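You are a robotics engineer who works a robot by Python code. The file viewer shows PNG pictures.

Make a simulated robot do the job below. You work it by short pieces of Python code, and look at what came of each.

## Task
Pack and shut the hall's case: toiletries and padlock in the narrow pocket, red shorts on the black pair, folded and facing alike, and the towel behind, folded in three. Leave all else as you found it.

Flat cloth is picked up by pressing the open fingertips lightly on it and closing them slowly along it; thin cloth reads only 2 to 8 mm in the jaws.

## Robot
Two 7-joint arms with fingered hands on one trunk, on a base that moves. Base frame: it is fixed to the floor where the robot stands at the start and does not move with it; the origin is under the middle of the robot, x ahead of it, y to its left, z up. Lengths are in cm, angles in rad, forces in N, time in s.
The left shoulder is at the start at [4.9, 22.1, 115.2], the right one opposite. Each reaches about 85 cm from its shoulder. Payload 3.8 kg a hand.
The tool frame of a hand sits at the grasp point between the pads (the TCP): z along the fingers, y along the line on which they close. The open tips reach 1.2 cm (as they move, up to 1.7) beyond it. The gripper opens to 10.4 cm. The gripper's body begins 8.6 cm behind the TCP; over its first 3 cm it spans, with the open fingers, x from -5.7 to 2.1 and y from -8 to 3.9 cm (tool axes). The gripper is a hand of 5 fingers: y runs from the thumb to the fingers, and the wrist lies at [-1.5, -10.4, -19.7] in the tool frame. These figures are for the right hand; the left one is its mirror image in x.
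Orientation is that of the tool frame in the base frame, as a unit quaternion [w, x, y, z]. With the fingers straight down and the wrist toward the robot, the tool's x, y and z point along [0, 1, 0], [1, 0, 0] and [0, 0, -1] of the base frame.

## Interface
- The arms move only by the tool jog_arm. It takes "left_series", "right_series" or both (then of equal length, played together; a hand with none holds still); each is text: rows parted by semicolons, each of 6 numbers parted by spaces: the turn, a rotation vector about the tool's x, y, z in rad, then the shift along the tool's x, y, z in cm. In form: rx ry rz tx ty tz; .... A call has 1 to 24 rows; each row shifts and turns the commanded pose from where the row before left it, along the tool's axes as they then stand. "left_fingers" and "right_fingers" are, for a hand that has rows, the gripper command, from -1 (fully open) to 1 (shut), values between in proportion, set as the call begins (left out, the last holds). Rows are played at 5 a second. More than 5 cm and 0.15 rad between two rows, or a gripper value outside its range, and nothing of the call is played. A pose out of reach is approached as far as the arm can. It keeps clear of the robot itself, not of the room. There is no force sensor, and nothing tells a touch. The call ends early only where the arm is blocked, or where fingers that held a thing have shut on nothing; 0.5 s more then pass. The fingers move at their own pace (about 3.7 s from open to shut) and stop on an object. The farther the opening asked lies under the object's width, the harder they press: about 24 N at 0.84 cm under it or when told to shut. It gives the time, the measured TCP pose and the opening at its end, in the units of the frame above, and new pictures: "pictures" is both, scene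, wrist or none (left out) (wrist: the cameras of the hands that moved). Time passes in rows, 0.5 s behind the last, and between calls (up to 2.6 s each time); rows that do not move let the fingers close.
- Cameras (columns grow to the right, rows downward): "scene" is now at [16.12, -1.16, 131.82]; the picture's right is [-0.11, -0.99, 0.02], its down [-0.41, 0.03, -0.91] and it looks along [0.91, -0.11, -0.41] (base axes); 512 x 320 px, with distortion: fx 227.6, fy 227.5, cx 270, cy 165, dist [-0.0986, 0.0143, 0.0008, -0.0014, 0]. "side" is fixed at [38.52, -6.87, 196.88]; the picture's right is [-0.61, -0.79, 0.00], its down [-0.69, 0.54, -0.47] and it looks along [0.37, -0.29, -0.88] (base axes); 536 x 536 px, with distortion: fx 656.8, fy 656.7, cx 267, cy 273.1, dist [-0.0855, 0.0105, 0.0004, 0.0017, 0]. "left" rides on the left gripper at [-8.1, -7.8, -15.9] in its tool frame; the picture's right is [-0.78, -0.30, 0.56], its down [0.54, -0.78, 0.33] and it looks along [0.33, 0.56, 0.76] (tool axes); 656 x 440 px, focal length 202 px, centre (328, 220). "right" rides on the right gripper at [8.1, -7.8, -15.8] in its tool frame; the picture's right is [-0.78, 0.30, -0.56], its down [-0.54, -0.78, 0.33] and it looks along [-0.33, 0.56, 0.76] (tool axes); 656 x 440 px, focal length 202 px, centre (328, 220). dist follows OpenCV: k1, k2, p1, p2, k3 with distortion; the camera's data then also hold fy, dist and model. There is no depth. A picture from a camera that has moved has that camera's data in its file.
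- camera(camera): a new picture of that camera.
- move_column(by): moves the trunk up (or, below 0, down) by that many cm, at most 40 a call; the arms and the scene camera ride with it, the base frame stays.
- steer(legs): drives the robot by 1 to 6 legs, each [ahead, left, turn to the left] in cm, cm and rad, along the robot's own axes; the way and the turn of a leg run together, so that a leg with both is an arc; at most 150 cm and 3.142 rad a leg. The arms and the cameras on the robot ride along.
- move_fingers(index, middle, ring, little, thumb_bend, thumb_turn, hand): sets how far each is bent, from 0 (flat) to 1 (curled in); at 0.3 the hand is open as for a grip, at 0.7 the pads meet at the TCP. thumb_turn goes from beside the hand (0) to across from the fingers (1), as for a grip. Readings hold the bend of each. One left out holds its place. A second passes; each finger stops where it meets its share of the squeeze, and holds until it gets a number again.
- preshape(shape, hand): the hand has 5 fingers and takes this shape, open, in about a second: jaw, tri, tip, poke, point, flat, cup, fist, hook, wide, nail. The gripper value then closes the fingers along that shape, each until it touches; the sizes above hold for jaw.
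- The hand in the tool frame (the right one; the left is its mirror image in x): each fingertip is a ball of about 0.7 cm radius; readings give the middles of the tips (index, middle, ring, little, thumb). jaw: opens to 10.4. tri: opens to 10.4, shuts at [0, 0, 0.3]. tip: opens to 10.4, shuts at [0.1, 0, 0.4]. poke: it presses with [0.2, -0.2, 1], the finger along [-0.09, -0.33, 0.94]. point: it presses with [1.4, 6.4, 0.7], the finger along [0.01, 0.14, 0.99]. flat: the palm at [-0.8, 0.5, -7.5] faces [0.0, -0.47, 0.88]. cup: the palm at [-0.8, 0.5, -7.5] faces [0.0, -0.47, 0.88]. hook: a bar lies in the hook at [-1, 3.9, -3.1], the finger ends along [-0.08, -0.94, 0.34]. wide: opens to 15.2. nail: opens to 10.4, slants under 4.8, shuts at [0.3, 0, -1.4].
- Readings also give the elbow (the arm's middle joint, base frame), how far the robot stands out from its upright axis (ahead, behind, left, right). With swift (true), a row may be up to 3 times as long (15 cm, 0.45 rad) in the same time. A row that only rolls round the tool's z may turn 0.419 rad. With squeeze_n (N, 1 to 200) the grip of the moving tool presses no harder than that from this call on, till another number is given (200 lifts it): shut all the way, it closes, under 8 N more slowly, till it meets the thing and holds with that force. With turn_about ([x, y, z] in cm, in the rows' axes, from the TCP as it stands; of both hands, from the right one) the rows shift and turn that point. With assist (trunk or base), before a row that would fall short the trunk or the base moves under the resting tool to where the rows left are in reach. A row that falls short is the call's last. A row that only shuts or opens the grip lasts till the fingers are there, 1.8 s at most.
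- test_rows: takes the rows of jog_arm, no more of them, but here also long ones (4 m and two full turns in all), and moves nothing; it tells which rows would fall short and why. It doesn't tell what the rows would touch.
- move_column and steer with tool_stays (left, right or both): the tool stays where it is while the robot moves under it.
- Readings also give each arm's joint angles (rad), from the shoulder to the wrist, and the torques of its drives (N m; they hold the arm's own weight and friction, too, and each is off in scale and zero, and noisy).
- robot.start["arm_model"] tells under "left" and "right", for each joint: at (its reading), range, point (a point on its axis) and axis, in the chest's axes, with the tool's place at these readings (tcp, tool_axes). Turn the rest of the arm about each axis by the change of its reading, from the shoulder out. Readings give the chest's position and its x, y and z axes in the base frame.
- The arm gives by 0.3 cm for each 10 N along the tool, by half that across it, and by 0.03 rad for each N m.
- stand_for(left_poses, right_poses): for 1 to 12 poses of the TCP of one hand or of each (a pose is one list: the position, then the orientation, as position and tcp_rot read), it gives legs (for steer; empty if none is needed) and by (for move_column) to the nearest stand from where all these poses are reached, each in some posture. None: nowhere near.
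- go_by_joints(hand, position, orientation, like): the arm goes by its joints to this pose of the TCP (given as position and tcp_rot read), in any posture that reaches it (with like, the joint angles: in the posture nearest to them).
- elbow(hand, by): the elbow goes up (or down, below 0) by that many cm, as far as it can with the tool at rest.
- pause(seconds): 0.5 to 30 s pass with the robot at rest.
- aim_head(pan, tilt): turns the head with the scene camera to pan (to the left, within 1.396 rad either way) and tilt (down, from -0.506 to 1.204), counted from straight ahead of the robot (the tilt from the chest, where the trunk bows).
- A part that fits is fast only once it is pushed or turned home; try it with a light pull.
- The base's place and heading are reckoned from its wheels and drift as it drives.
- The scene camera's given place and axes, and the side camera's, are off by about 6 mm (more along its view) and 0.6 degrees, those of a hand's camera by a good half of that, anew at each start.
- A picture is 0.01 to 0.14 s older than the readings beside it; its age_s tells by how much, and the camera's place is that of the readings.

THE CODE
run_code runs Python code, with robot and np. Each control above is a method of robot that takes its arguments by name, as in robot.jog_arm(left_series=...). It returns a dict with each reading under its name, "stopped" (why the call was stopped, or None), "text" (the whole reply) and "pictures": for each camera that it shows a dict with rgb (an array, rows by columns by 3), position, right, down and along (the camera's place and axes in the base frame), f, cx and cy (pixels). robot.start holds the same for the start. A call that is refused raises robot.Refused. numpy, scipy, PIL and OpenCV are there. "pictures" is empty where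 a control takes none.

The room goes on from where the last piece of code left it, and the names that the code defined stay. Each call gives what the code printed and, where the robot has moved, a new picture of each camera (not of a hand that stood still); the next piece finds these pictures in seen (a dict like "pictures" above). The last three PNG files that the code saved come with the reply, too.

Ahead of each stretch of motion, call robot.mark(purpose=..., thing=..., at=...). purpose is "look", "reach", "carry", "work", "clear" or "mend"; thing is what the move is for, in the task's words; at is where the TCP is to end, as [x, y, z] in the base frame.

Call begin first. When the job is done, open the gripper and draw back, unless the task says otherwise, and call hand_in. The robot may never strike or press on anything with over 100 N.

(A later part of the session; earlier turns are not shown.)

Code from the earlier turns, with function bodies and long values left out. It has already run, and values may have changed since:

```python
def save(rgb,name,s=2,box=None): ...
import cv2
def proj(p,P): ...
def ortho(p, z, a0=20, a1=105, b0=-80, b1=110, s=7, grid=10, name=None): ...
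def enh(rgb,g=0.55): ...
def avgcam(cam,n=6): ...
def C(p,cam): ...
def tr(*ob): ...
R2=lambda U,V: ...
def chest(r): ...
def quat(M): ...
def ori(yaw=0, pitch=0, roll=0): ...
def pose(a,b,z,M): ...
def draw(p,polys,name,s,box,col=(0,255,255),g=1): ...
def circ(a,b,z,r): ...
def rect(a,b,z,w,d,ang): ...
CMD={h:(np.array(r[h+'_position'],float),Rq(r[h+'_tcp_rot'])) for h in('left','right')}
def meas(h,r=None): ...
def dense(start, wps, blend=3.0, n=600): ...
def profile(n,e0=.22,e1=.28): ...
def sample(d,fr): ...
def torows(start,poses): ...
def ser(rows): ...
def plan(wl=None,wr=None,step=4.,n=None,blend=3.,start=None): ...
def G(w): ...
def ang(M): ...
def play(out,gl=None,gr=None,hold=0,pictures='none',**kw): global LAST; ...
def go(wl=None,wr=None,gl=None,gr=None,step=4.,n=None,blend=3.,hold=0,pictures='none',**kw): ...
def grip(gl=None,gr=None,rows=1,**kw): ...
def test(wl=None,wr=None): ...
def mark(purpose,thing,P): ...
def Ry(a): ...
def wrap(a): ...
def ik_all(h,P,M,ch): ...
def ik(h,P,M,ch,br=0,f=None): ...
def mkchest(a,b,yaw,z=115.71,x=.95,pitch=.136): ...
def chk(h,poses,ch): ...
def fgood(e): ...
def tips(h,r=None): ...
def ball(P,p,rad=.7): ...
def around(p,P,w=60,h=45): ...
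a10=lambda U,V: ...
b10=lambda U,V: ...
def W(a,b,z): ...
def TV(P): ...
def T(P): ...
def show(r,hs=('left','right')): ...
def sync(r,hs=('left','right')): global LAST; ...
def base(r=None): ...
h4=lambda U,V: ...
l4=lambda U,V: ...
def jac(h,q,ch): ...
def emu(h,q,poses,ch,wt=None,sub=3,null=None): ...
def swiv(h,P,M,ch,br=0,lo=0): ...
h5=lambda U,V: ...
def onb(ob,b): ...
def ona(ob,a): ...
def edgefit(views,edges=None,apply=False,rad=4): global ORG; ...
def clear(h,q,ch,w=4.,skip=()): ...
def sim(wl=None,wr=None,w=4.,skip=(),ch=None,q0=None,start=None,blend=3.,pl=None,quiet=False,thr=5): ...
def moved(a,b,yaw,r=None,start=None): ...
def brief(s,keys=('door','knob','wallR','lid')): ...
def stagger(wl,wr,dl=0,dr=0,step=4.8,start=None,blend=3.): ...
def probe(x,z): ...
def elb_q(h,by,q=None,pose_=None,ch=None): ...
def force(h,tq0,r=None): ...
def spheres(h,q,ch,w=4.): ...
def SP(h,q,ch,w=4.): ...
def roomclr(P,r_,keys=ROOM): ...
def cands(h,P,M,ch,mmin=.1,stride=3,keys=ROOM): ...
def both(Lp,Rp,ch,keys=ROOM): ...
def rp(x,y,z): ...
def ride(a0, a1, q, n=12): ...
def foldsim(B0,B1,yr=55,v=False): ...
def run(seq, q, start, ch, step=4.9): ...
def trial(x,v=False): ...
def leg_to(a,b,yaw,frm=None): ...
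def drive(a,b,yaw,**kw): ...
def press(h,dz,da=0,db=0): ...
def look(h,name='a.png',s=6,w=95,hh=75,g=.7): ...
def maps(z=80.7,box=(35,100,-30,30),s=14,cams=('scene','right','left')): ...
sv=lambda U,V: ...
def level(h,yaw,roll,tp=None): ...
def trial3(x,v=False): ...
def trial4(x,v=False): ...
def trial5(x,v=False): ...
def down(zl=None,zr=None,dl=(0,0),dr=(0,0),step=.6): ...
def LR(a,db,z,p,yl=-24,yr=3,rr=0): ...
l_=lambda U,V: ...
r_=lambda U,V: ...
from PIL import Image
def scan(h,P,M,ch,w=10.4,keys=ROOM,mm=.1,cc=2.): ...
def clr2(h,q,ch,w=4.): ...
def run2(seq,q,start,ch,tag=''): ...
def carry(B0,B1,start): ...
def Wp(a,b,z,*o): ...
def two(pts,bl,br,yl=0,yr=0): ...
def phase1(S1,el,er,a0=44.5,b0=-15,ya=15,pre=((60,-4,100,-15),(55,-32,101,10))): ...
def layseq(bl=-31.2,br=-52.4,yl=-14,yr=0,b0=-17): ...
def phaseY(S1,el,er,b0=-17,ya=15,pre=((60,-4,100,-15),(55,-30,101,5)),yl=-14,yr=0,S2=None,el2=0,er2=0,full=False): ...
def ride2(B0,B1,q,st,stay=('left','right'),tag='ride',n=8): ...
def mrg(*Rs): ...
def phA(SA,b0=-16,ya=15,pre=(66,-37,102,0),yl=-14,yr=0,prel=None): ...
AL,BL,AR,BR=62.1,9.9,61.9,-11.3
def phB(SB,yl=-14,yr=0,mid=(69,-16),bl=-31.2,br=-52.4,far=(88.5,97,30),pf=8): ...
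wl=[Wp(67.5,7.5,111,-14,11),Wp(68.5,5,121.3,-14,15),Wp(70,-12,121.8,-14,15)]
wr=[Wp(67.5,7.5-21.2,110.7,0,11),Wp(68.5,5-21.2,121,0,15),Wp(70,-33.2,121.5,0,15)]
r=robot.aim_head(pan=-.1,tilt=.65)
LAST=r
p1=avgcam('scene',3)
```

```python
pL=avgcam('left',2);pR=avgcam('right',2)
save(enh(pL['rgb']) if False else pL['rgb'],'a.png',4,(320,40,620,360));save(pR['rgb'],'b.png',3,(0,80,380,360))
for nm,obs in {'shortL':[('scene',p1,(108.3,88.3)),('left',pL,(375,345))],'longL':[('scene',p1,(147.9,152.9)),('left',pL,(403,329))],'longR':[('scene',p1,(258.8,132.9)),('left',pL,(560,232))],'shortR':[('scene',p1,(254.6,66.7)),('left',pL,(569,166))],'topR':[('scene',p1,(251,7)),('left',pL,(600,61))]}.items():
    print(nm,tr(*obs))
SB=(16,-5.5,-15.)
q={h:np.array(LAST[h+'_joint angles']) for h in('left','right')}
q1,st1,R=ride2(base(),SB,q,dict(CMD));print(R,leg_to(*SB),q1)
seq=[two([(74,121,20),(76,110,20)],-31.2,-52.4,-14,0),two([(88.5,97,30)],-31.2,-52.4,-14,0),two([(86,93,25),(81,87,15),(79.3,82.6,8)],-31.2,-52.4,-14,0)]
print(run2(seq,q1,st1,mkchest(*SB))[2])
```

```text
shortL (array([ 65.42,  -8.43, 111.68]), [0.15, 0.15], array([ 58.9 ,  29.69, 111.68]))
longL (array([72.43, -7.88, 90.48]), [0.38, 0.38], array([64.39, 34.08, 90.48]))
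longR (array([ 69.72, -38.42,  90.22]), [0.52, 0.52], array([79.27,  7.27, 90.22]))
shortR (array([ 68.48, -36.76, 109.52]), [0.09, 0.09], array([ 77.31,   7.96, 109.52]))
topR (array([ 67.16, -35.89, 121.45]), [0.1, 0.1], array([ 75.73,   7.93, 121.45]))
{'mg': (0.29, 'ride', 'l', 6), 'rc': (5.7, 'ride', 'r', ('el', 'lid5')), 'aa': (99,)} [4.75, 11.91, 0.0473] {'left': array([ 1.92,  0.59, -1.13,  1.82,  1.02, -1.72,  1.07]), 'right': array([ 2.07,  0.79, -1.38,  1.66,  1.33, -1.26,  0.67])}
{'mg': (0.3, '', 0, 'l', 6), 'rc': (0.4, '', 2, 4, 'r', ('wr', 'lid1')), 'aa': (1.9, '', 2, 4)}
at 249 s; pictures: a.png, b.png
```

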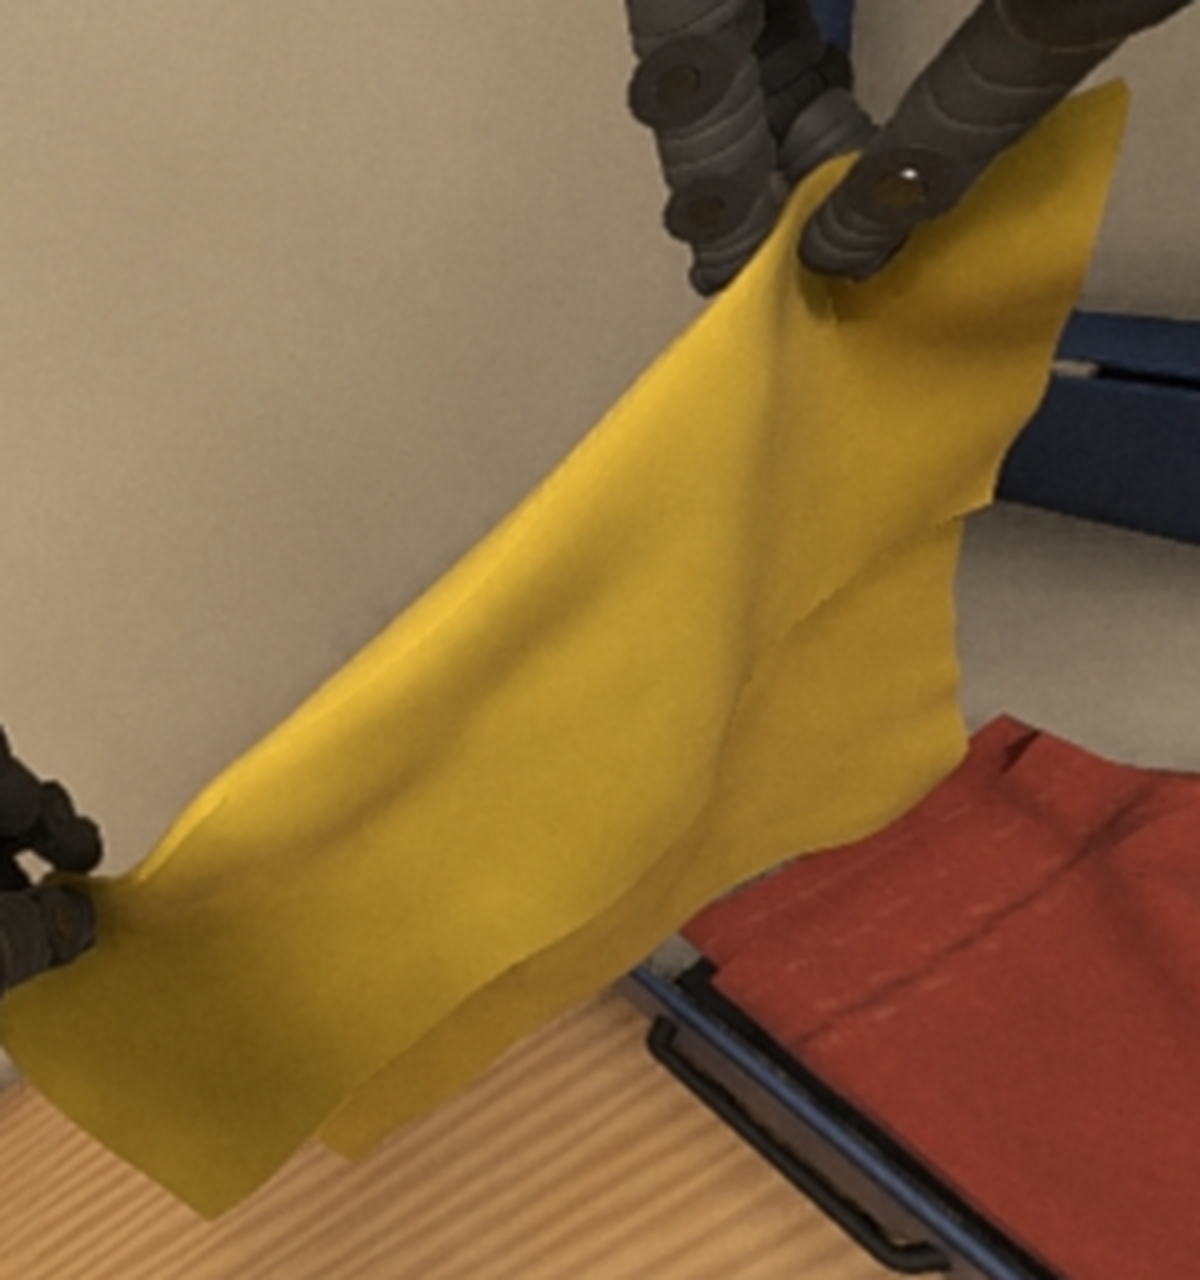

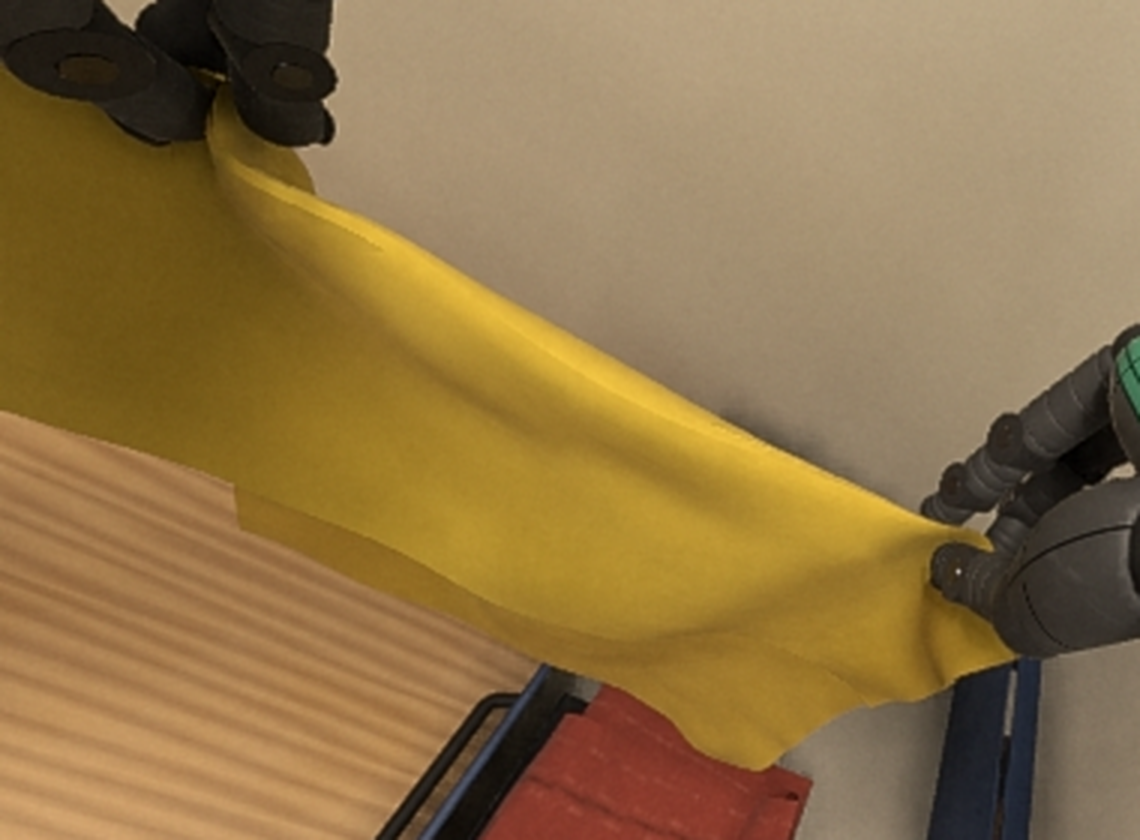

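```python
mark('carry','towel',W(79,-52.2,82.6))
r=drive(*SB,tool_stays='both')
print(r['left_fingertips'],r['right_fingertips'])
p1=avgcam('scene',3);ortho(C(p1,'scene'),89.5,25,100,-75,-15,s=11,grid=5,name='a.png')
ps=avgcam('side',2);ortho(C(ps,'side'),89.5,25,100,-75,-15,s=11,grid=5,name='b.png')
```

```text
t 252.8 stopped None
  left tcp [ 70.06 -11.99 121.85] err [0. 0. 0.] 0.0 w 0.0 elbow [ 54.21  21.75 122.  ] q [ 1.91  0.58 -1.12  1.81  1.01 -1.73  1.07] tq [10.97 -0.5   3.72 -0.23 -1.    0.35 -0.05]
  right tcp [ 69.96 -33.15 121.54] err [0. 0. 0.] 0.0 w 0.0 elbow [ 30.64 -51.4  123.31] q [ 2.03  0.79 -1.33  1.66  1.31 -1.29  0.65] tq [18.86 -1.23  7.08 -1.9  -0.85  0.95 -0.09]
base [ 16.03  -5.34 -14.85] [63.0, 35.0, 43.0, 48.0] [17.08, 4.93, 115.89]
[[-0.91, 0.17, 0.38], [1.16, 0.04, 0.28], [2.55, -0.45, -6.66], [3.66, -0.47, -7.16], [-0.03, -1.19, 0.36]] [[1.06, 0.14, 0.35], [-1.21, 0.08, 0.34], [-2.49, -0.54, -6.51], [-3.68, -0.49, -7.02], [0.16, -1.03, 0.27]]
at 253 s; pictures: scene, side, a.png, b.png
```

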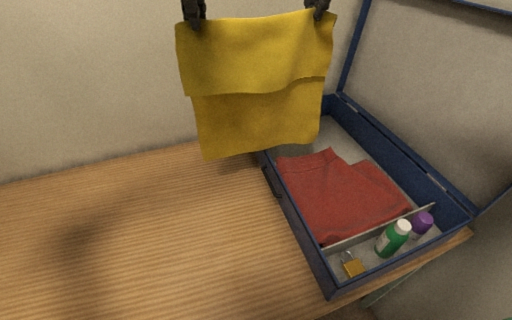

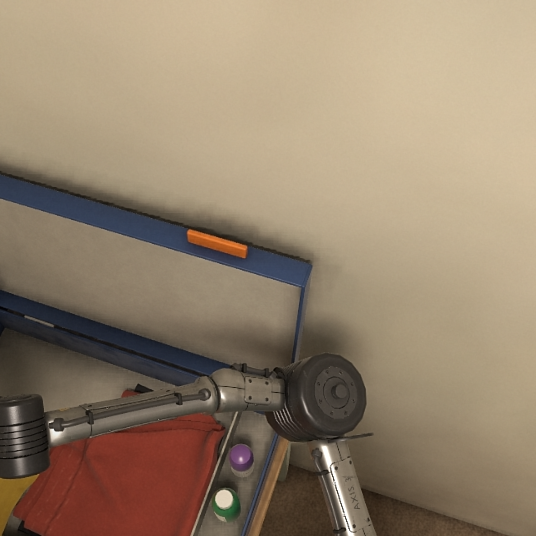

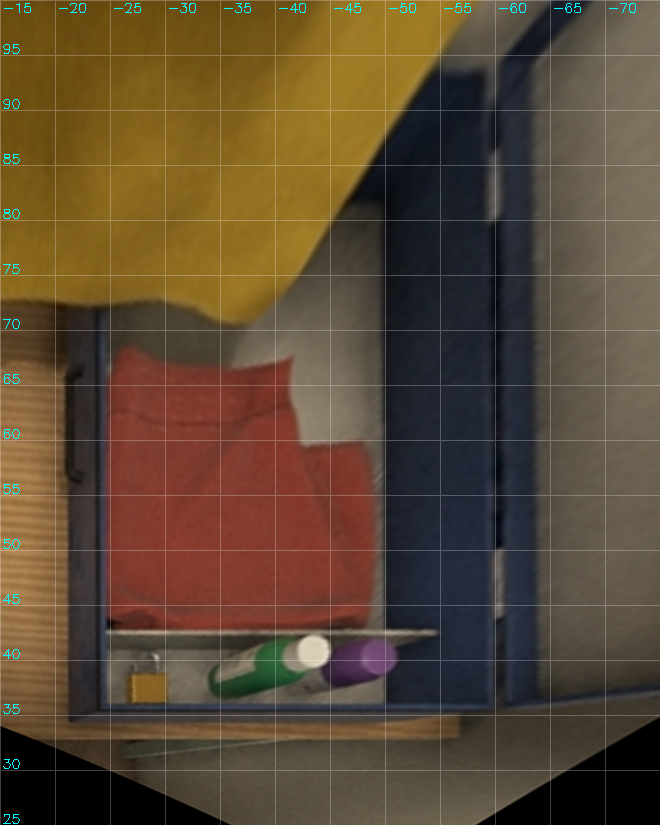

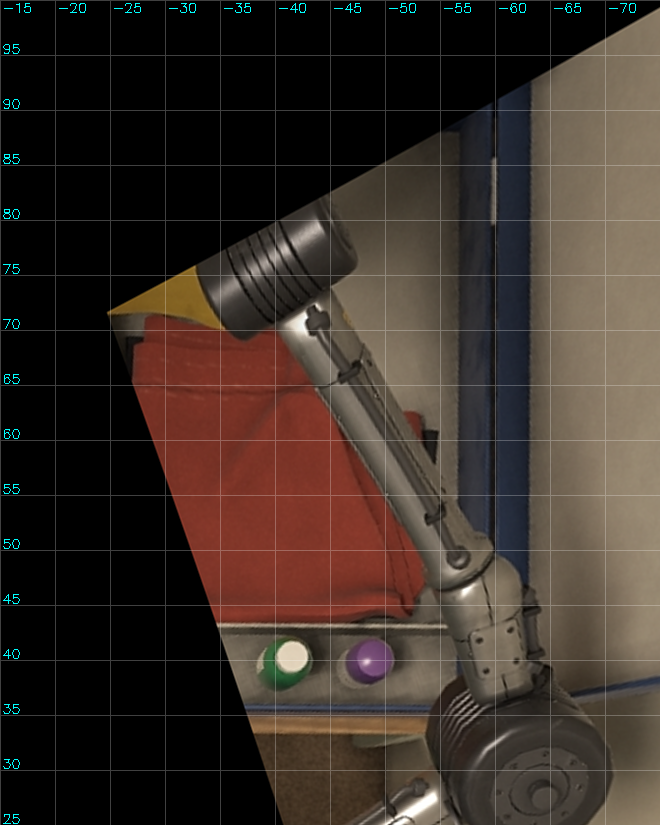

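```python
bl,br=-31.0,-52.2
def twoz(pts,yl=-14,yr=0,dzl=.2): return ([Wp(a,bl,z+dzl,yl,p) for a,z,p in pts],[Wp(a,br,z,yr,p) for a,z,p in pts])
S1_=[(73,122.3,20),(75.5,113.5,22)]
S2_=[(75.8,111.5,23),(79,109.5,30),(88.5,100.5,48)]
S3_=[(88.5,92.8,52)]
S4_=[(85,91.5,45),(80.5,87.5,28),(78.5,83,14)]
q0=None;st0=None
for S in (S1_,S2_,S3_,S4_):
    print(S);s_=sim(*twoz(S),w=0,q0=q0,start=st0,thr=3.5);q0=s_['q'];st0=s_['start']
```

```text
[(73, 122.3, 20), (75.5, 113.5, 22)]
left n 14 margin 0.29 j6@0 end q [ 1.85  0.05 -1.38  1.27  0.69 -1.43  1.21] elbow [ 53.98   6.14 120.32] {}
right n 14 margin 0.73 j6@0 end q [ 1.78  0.98 -1.32  1.36  1.41 -0.87  0.15] elbow [ 27.16 -54.51 117.58] {'lid': (3.2, 'fa', 13)}
arm-arm (2.2, 'cam', 'cam', 0)
[(75.8, 111.5, 23), (79, 109.5, 30), (88.5, 100.5, 48)]
left n 10 margin 0.41 j2@9 end q [ 1.59  0.01 -1.69  0.96 -0.03 -0.96  1.71] elbow [ 53.76   4.93 111.65] {}
right n 10 margin 0.63 j4@9 end q [ 1.62  0.66 -1.74  0.88  1.32  0.14  0.34] elbow [ 34.94 -49.28 112.72] {'lid': (0.6, 'wr', 8)}
arm-arm (2.7, 'cam', 'cam', 0)
[(88.5, 92.8, 52)]
left n 4 margin 0.33 j2@3 end q [ 1.44 -0.08 -1.79  0.77 -0.27 -0.93  1.96] elbow [ 51.92   2.8  107.36] {'caseL': (1.4, 'wr', 3)}
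right n 4 margin 0.41 j4@3 end q [ 1.45  0.54 -1.75  0.66  1.3   0.37  0.36] elbow [ 36.48 -46.55 108.13] {'lid': (0.3, 'wr', 3)}
arm-arm (3.7, 'cam', 'cam', 2)
[(85, 91.5, 45), (80.5, 87.5, 28), (78.5, 83, 14)]
left n 9 margin 0.36 j2@0 end q [ 1.41 -0.04 -1.62  0.95  0.46 -1.03  1.37] elbow [ 52.22   3.83 106.86] {'table': (1.7, 'tip', 8), 'caseL': (0.7, 'curl', 7)}
right n 9 margin 0.22 j3@8 end q [ 1.79  0.63 -2.34  1.    2.41 -0.14 -0.38] elbow [ 35.04 -49.35 115.42] {'table': (1.5, 'tip', 8), 'caseR': (1.2, 'palm', 8), 'lid': (0.3, 'wr', 0)}
arm-arm (2.3, 'cam', 'cam', 8)
at 253 s; pictures: none, as the robot has not moved
```

```python
wl,wr=twoz(S1_);test(wl,wr)
r=go(wl,wr,step=2.6,hold=1)
print(r['left_fingertips'],r['right_fingertips'])
p1=avgcam('scene',3);save(p1['rgb'],'a.png',5,(250,30,450,230));pL=avgcam('left',2);pR=avgcam('right',2)
save(pL['rgb'],'b.png',4,(320,40,620,360));ps=avgcam('side',2);save(ps['rgb'],'c.png',4,(0,280,256,536))
```

```text
every row is in reach
left fingertips at the last pose, as now bent (base frame): [[80.5, 16.0, 113.4], [79.7, 17.9, 113.5], [76.4, 18.1, 119.7], [75.7, 19.2, 120.1], [79.0, 16.4, 112.9]]
right fingertips at the last pose, as now bent (base frame): [[91.4, 0.2, 113.2], [92.6, -1.8, 113.3], [90.8, -4.6, 119.4], [91.3, -5.7, 119.8], [90.9, -1.3, 112.8]]
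t 256.8 stopped None
  left tcp [ 75.48 -30.93 113.73] err [-0.02  0.07  0.03] 0.006 w 0.0 elbow [ 53.95   6.24 120.3 ] q [ 1.85  0.05 -1.38  1.26  0.69 -1.43  1.2 ] tq [13.21  0.75  3.72  1.03 -1.07  0.23 -0.04]
  right tcp [ 75.45 -52.16 113.47] err [-0.05  0.04 -0.03] 0.005 w 0.0 elbow [ 27.26 -54.45 117.31] q [ 1.76  0.98 -1.28  1.36  1.4  -0.89  0.15] tq [20.54  0.02  7.57 -0.12 -0.09  1.3  -0.13]
[[-0.91, 0.17, 0.38], [1.16, 0.04, 0.28], [2.55, -0.45, -6.66], [3.66, -0.47, -7.16], [-0.03, -1.19, 0.36]] [[1.06, 0.14, 0.35], [-1.21, 0.08, 0.34], [-2.49, -0.54, -6.51], [-3.68, -0.49, -7.02], [0.16, -1.03, 0.27]]
at 258 s; pictures: scene, right, left, side, a.png, b.png, c.png
```

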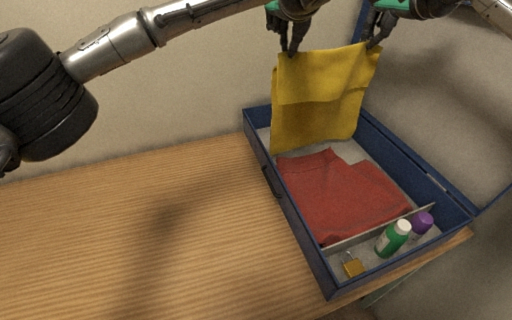

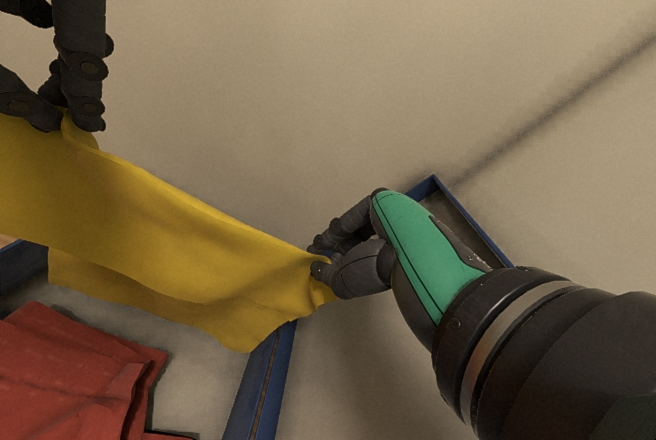

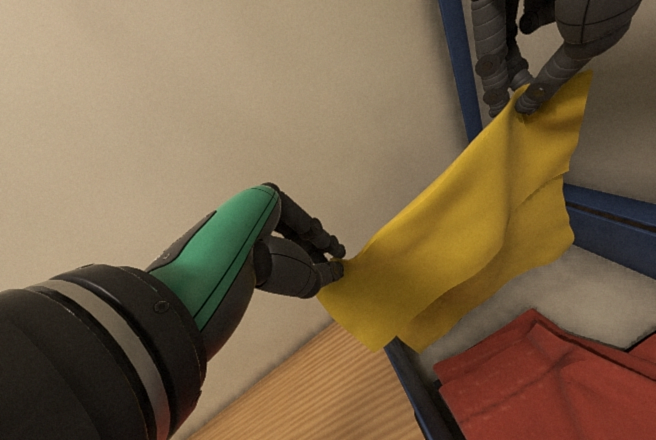

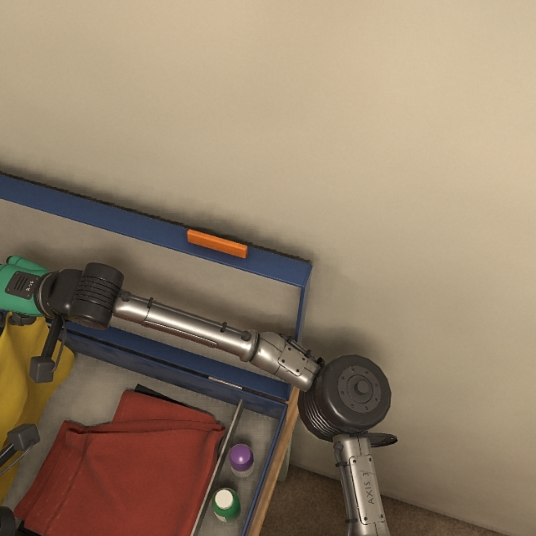

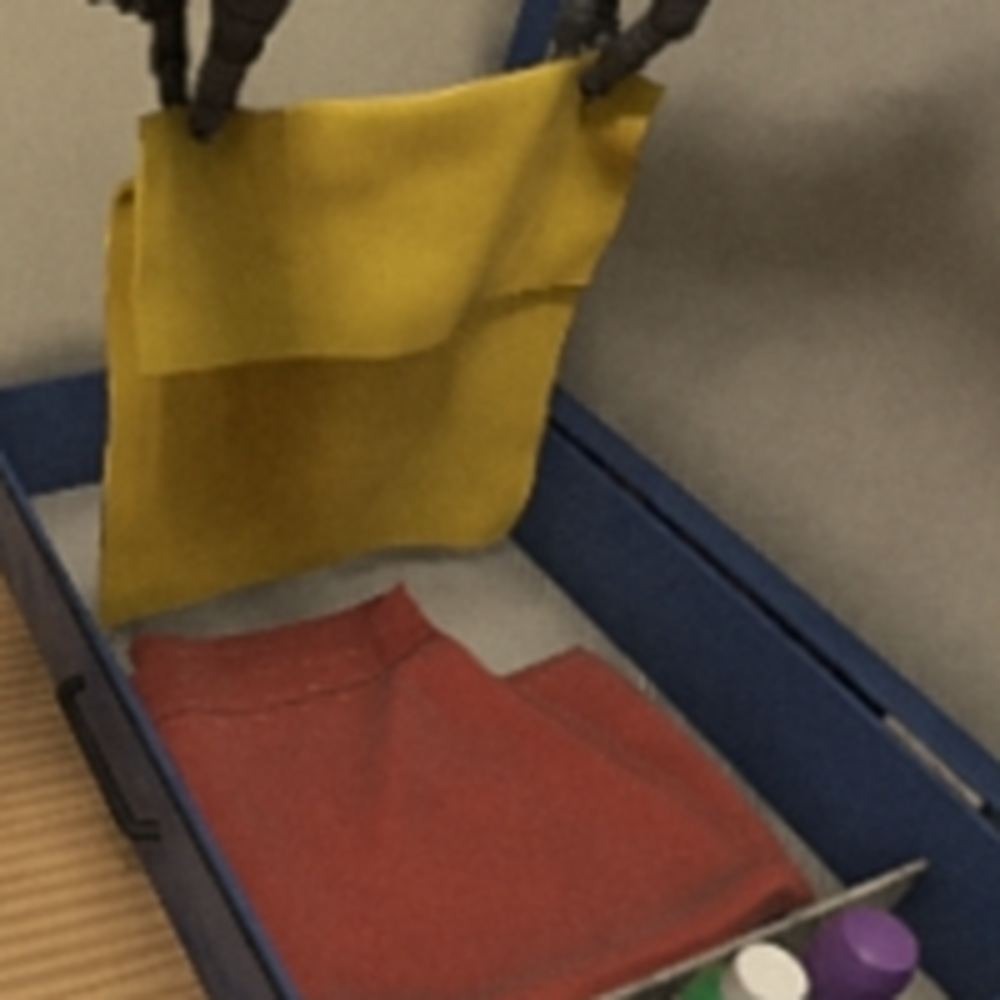

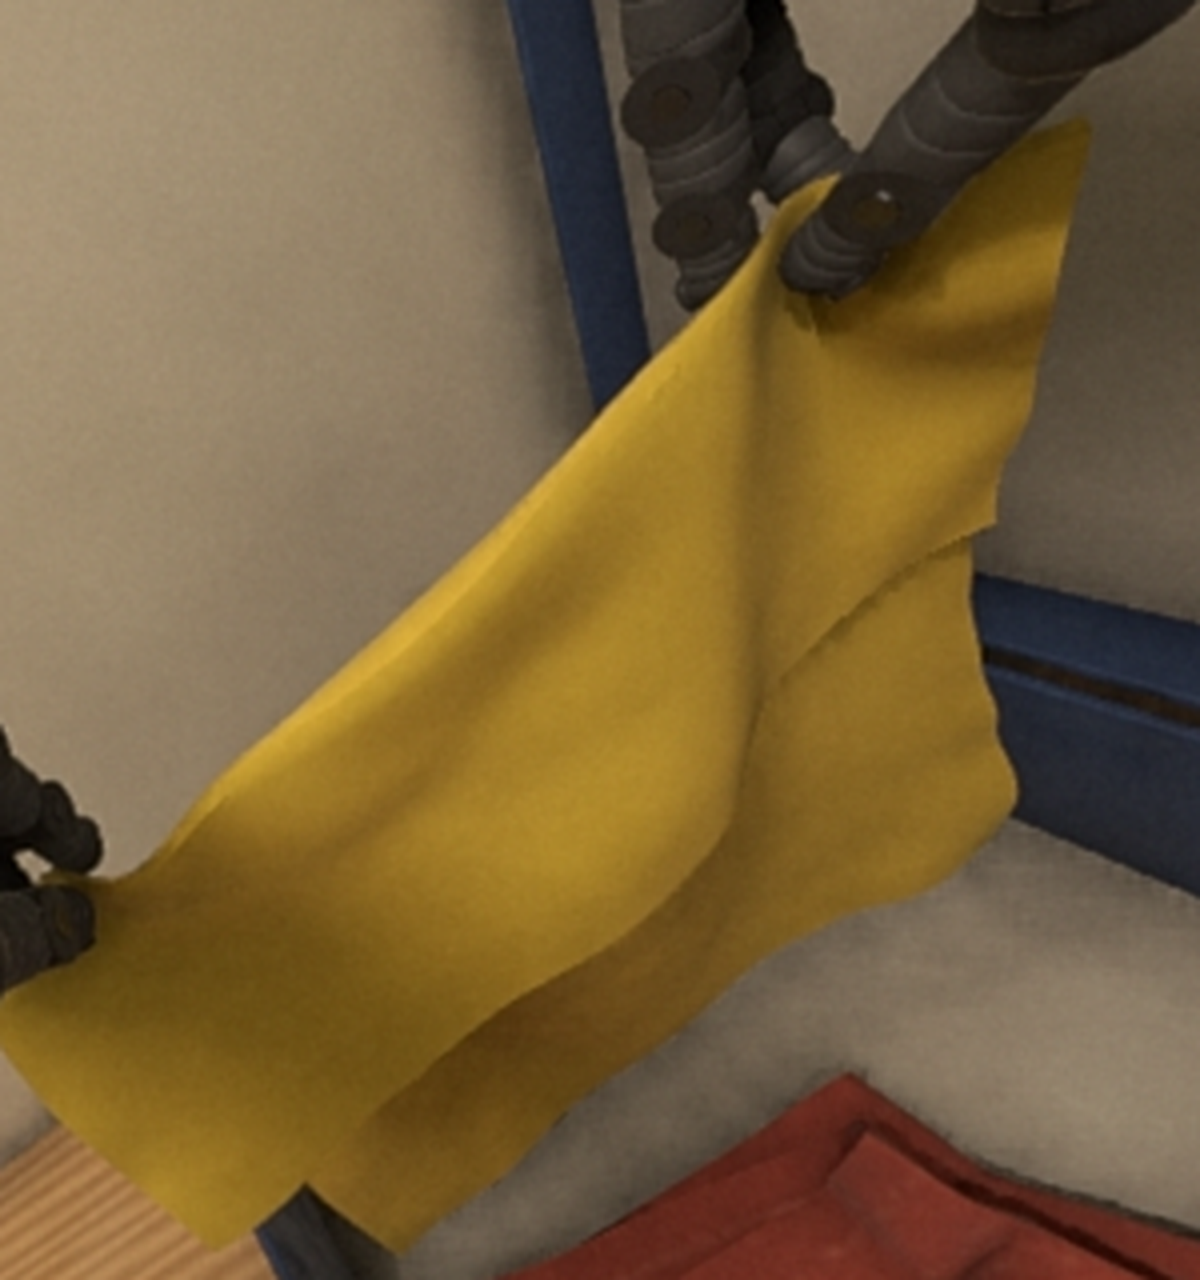

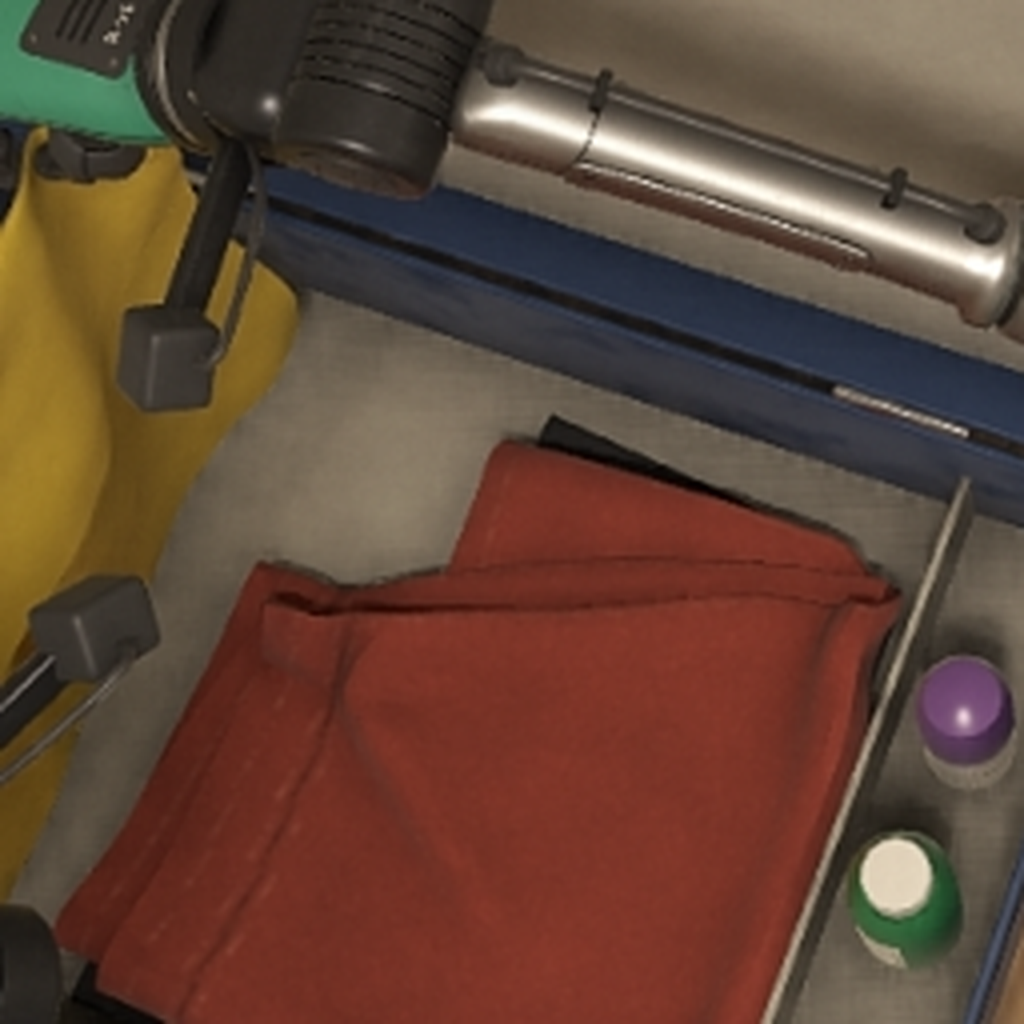

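```python
for nm,obs in {'shortL':[('scene',p1,(278.5,104.6)),('left',pL,(374,352))],'longL':[('scene',p1,(271,155.5)),('left',pL,(419.5,353)),('right',pR,(48,280))],'longR':[('scene',p1,(353,135)),('left',pL,(574,241)),('side',ps,(74.5,355))],'shortR':[('scene',p1,(367.6,87.4)),('left',pL,(569,171))],'topR':[('scene',p1,(382.5,48)),('left',pL,(592,70))]}.items():
    print(nm,tr(*obs))
ortho(C(p1,'scene'),82.2,60,100,-65,-20,s=16,grid=5,name='a.png');ortho(C(ps,'side'),82.2,60,100,-65,-20,s=16,grid=5,name='b.png');ortho(C(pL,'left'),82.2,60,100,-65,-20,s=16,grid=5,name='c.png')
```

```text
shortL (array([ 71.53, -27.3 , 102.76]), [0.08, 0.08], array([ 74.54,  17.49, 102.76]))
longL (array([ 76.41, -27.61,  82.69]), [0.24, 0.18, 0.11], array([78.75, 19.97, 82.69]))
longR (array([ 76.47, -58.09,  82.76]), [0.16, 0.42, 0.29], array([95.89, -5.23, 82.76]))
shortR (array([ 75.25, -56.17, 101.11]), [0.12, 0.12], array([ 93.8 ,  -4.33, 101.11]))
topR (array([ 73.2 , -55.16, 112.78]), [0.02, 0.02], array([ 91.54,  -4.64, 112.78]))
at 258 s; pictures: a.png, b.png, c.png
```

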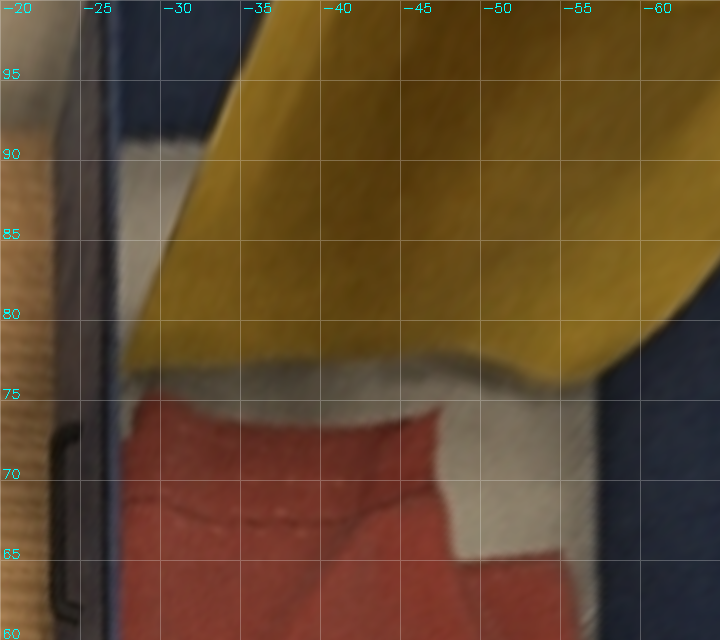

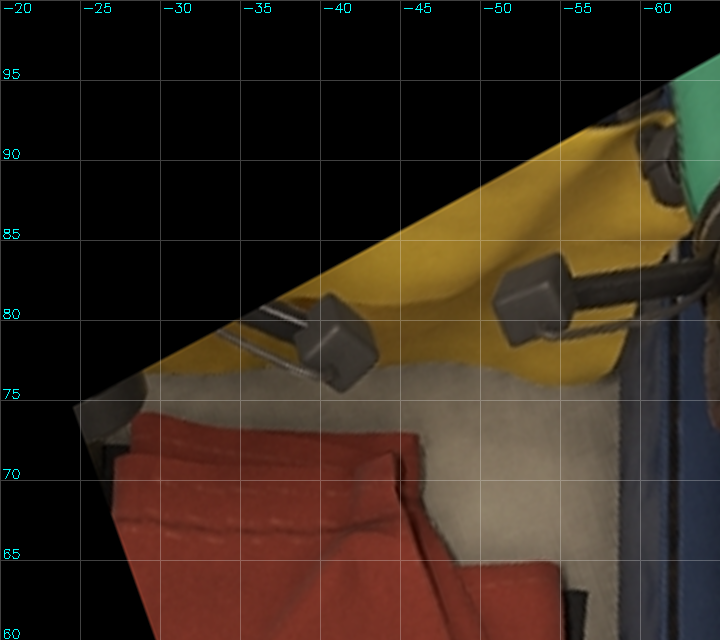

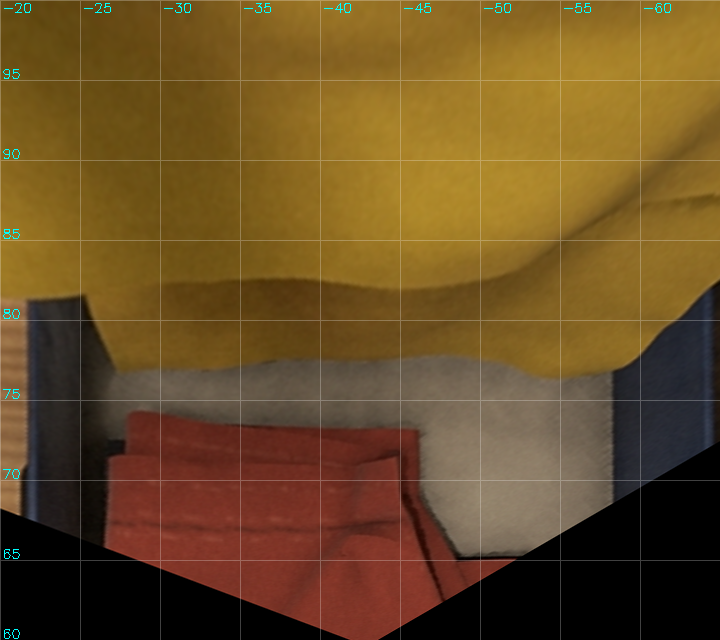

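```python
def two3(pts,yl=-14,yr=0,dzl=.1): return ([Wp(a,-31+db,z+dzl,yl,p) for a,z,p,db in pts],[Wp(a,-52.2+db,z,yr,p) for a,z,p,db in pts])
wl,wr=two3([(74.6,112.3,23,.6),(77,111,28,.6),(81,108.2,35,.5),(88.3,100.8,46,.3)])
pl=plan(wl,wr,step=1.5,blend=1.);print(len(pl['left']));s_=sim(pl=pl,w=0,thr=3);test(wl,wr)
mark('work','towel',wr[-1][0])
r=play(pl)
print(r['left_fingertips'],r['right_fingertips'])
p1=avgcam('scene',3);save(p1['rgb'],'a.png',6,(230,50,400,200));pL=avgcam('left',2);pR=avgcam('right',2)
ortho(C(p1,'scene'),81,60,100,-65,-20,s=16,grid=5,name='b.png');ps=avgcam('side',2);ortho(C(ps,'side'),81,60,100,-65,-20,s=16,grid=5,name='c.png')
```

```text
17
left n 17 margin 0.43 j2@16 end q [ 1.6   0.03 -1.67  0.98  0.01 -0.97  1.66] elbow [ 53.95   5.39 111.94] {}
right n 17 margin 0.65 j4@16 end q [ 1.4   0.65 -1.23  0.9   1.78 -0.1  -0.49] elbow [ 34.28 -49.02 108.9 ] {'lid': (1.6, 'wr', 14)}
arm-arm (2.7, 'cam', 'cam', 0)
every row is in reach
left fingertips at the last pose, as now bent (base frame): [[91.0, 23.4, 100.8], [90.2, 25.3, 100.8], [84.7, 24.8, 105.2], [83.9, 25.7, 105.5], [89.8, 23.9, 99.7]]
right fingertips at the last pose, as now bent (base frame): [[101.9, 7.7, 100.7], [103.1, 5.7, 100.7], [99.4, 1.6, 105.0], [99.8, 0.4, 105.3], [101.7, 6.3, 99.8]]
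t 261.5 stopped None
  left tcp [ 88.33 -30.73 100.86] err [ 0.03 -0.03 -0.04] 0.005 w 0.0 elbow [ 53.97   5.51 111.6 ] q [ 1.59  0.03 -1.65  0.99  0.01 -0.97  1.65] tq [14.74 -0.84  3.31  1.66 -1.12 -0.22  0.03]
  right tcp [ 88.32 -51.92 100.76] err [ 0.02 -0.02 -0.04] 0.003 w 0.0 elbow [ 34.23 -49.13 108.91] q [ 1.41  0.66 -1.24  0.91  1.73 -0.1  -0.43] tq [25.7   2.33  6.18  2.15 -0.07  1.35 -0.08]
[[-0.91, 0.17, 0.38], [1.16, 0.04, 0.28], [2.55, -0.45, -6.66], [3.66, -0.47, -7.16], [0.06, -1.12, 0.41]] [[1.23, 0.23, 0.44], [-1.21, 0.08, 0.34], [-2.49, -0.54, -6.51], [-3.68, -0.49, -7.02], [0.11, -0.89, 0.35]]
at 262 s; pictures: scene, right, left, side, a.png, b.png, c.png
```

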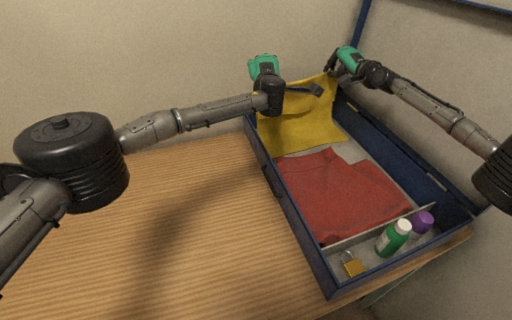

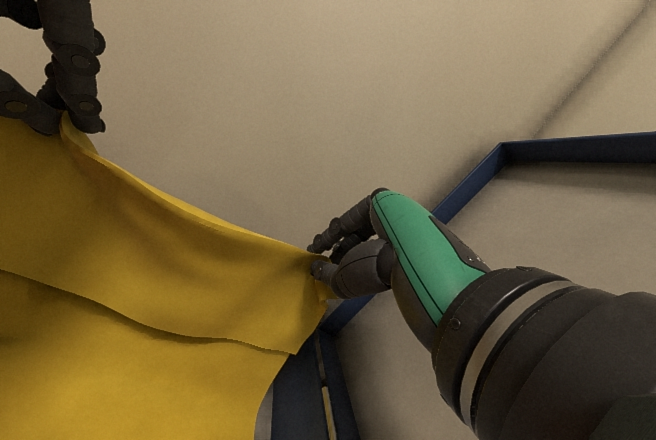

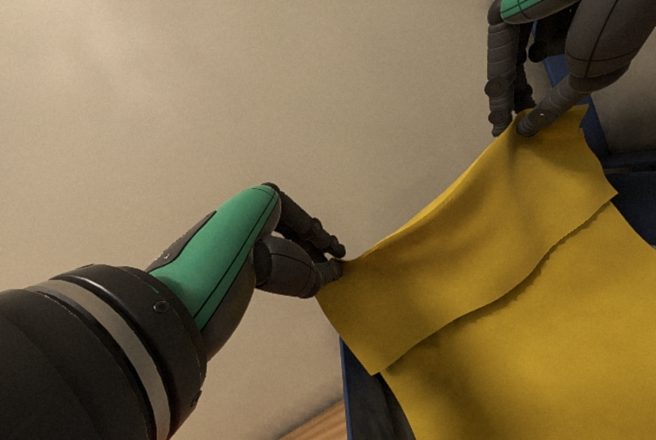

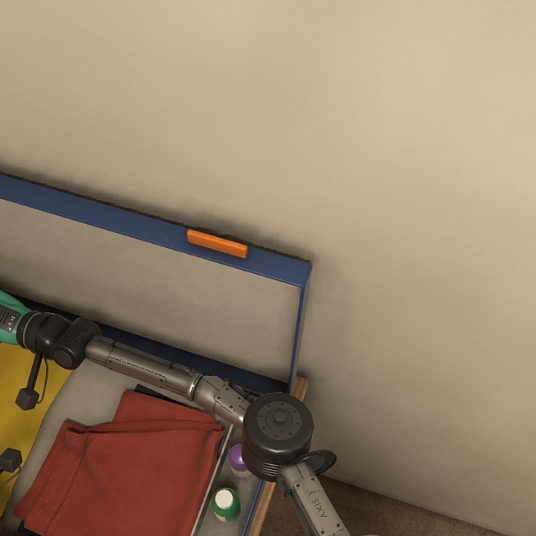

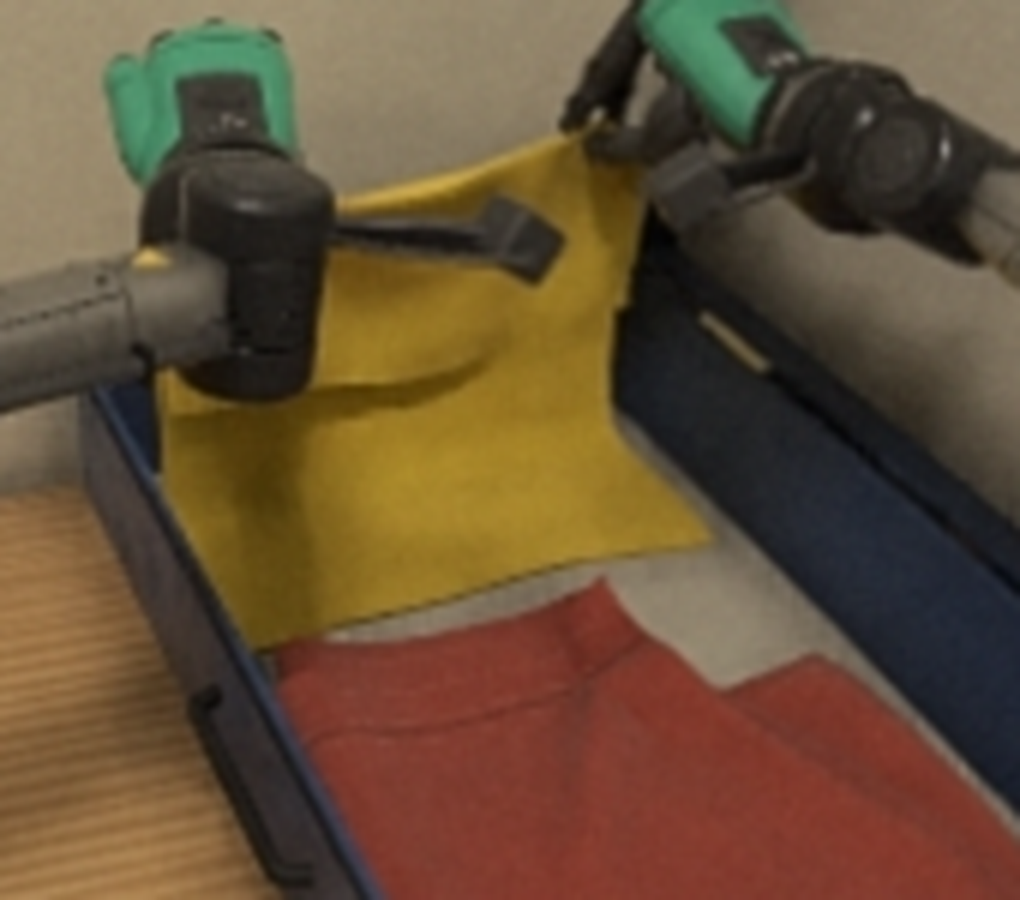

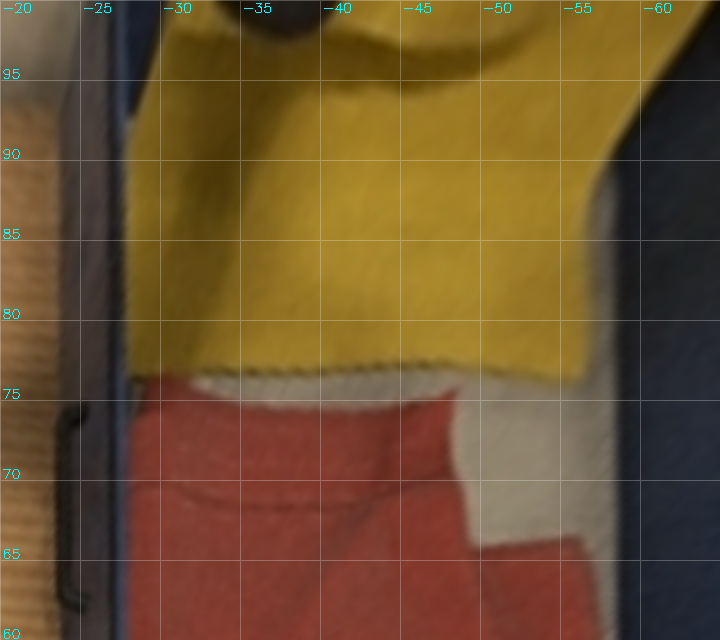

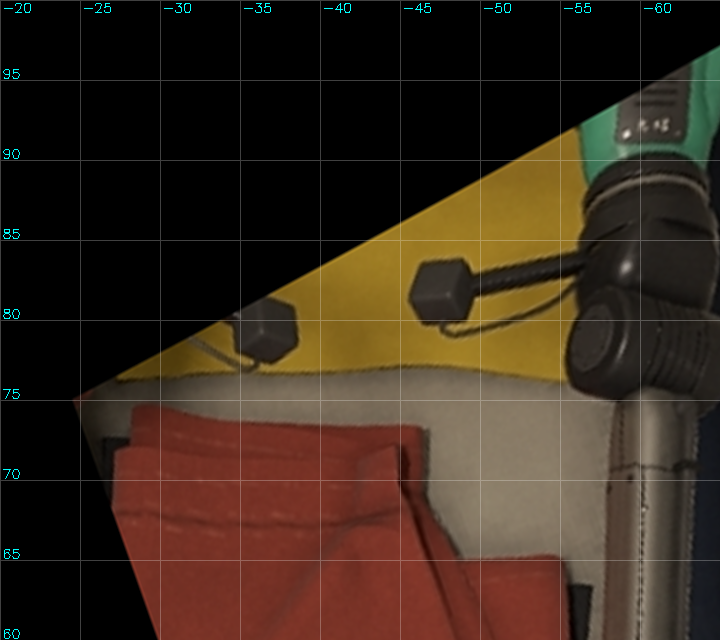

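```python
for nm,obs in {'shortL':[('scene',p1,(258,119.7)),('left',pL,(371,376))],'shortR':[('scene',p1,(334.5,101)),('left',pL,(618,193)),('right',pR,(296,354))],'topR':[('left',pL,(587,107)),('right',pR,(326,312))]}.items():
    print(nm,tr(*obs))
# flap edge in the middle: intersect left-camera rays with a-planes and compare with the right camera
def edge3(uvs,cam1,P1,cam2,P2,name):
    im=np.ascontiguousarray(P2['rgb']).copy();s=3;im=cv2.resize(im,None,fx=s,fy=s,interpolation=cv2.INTER_CUBIC)
    for uv in uvs:
        for a,col in((85,(255,0,0)),(87,(0,255,0)),(89,(0,0,255)),(91,(255,255,255))):
            X=ona((cam1,P1,uv),a);X=X[0] if isinstance(X,tuple) else X
            u=proj(C(P2,cam2),W(*X)[None])[0];cv2.circle(im,(int((u[0]+.5)*s),int((u[1]+.5)*s)),3,col,-1)
            print(uv,a,X)
    Image.fromarray(im[600:1320,:1100]).save(name)
edge3([(420,343),(480,308),(530,275),(570,237)],'left',pL,'right',pR,'a.png')
save(pL['rgb'],'b.png',3.5,(310,90,656,440))
```

```text
shortL (array([ 86.87, -27.2 ,  88.79]), [0.15, 0.15], array([87.19, 26.18, 88.79]))
shortR (array([ 89.73, -57.36,  88.45]), [0.04, 0.29, 0.25], array([106.46,   2.81,  88.45]))
topR (array([ 84.13, -52.34,  99.31]), [0.95, 0.95], array([99.01,  3.82, 99.31]))
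(420, 343) 85 [ 85.   -33.17  91.1 ]
(420, 343) 87 [ 87.   -32.98  89.09]
(420, 343) 89 [ 89.   -32.78  87.08]
(420, 343) 91 [ 91.   -32.59  85.07]
(480, 308) 85 [ 85.   -38.85  90.91]
(480, 308) 87 [ 87.   -39.41  88.87]
(480, 308) 89 [ 89.   -39.96  86.84]
(480, 308) 91 [ 91.   -40.52  84.8 ]
(530, 275) 85 [ 85.   -43.47  91.05]
(530, 275) 87 [ 87.   -44.64  89.04]
(530, 275) 89 [ 89.   -45.81  87.02]
(530, 275) 91 [ 91.   -46.98  85.01]
(570, 237) 85 [ 85.   -47.4   92.02]
(570, 237) 87 [ 87.   -49.09  90.13]
(570, 237) 89 [ 89.   -50.78  88.24]
(570, 237) 91 [ 91.   -52.47  86.36]
at 262 s; pictures: a.png, b.png
```

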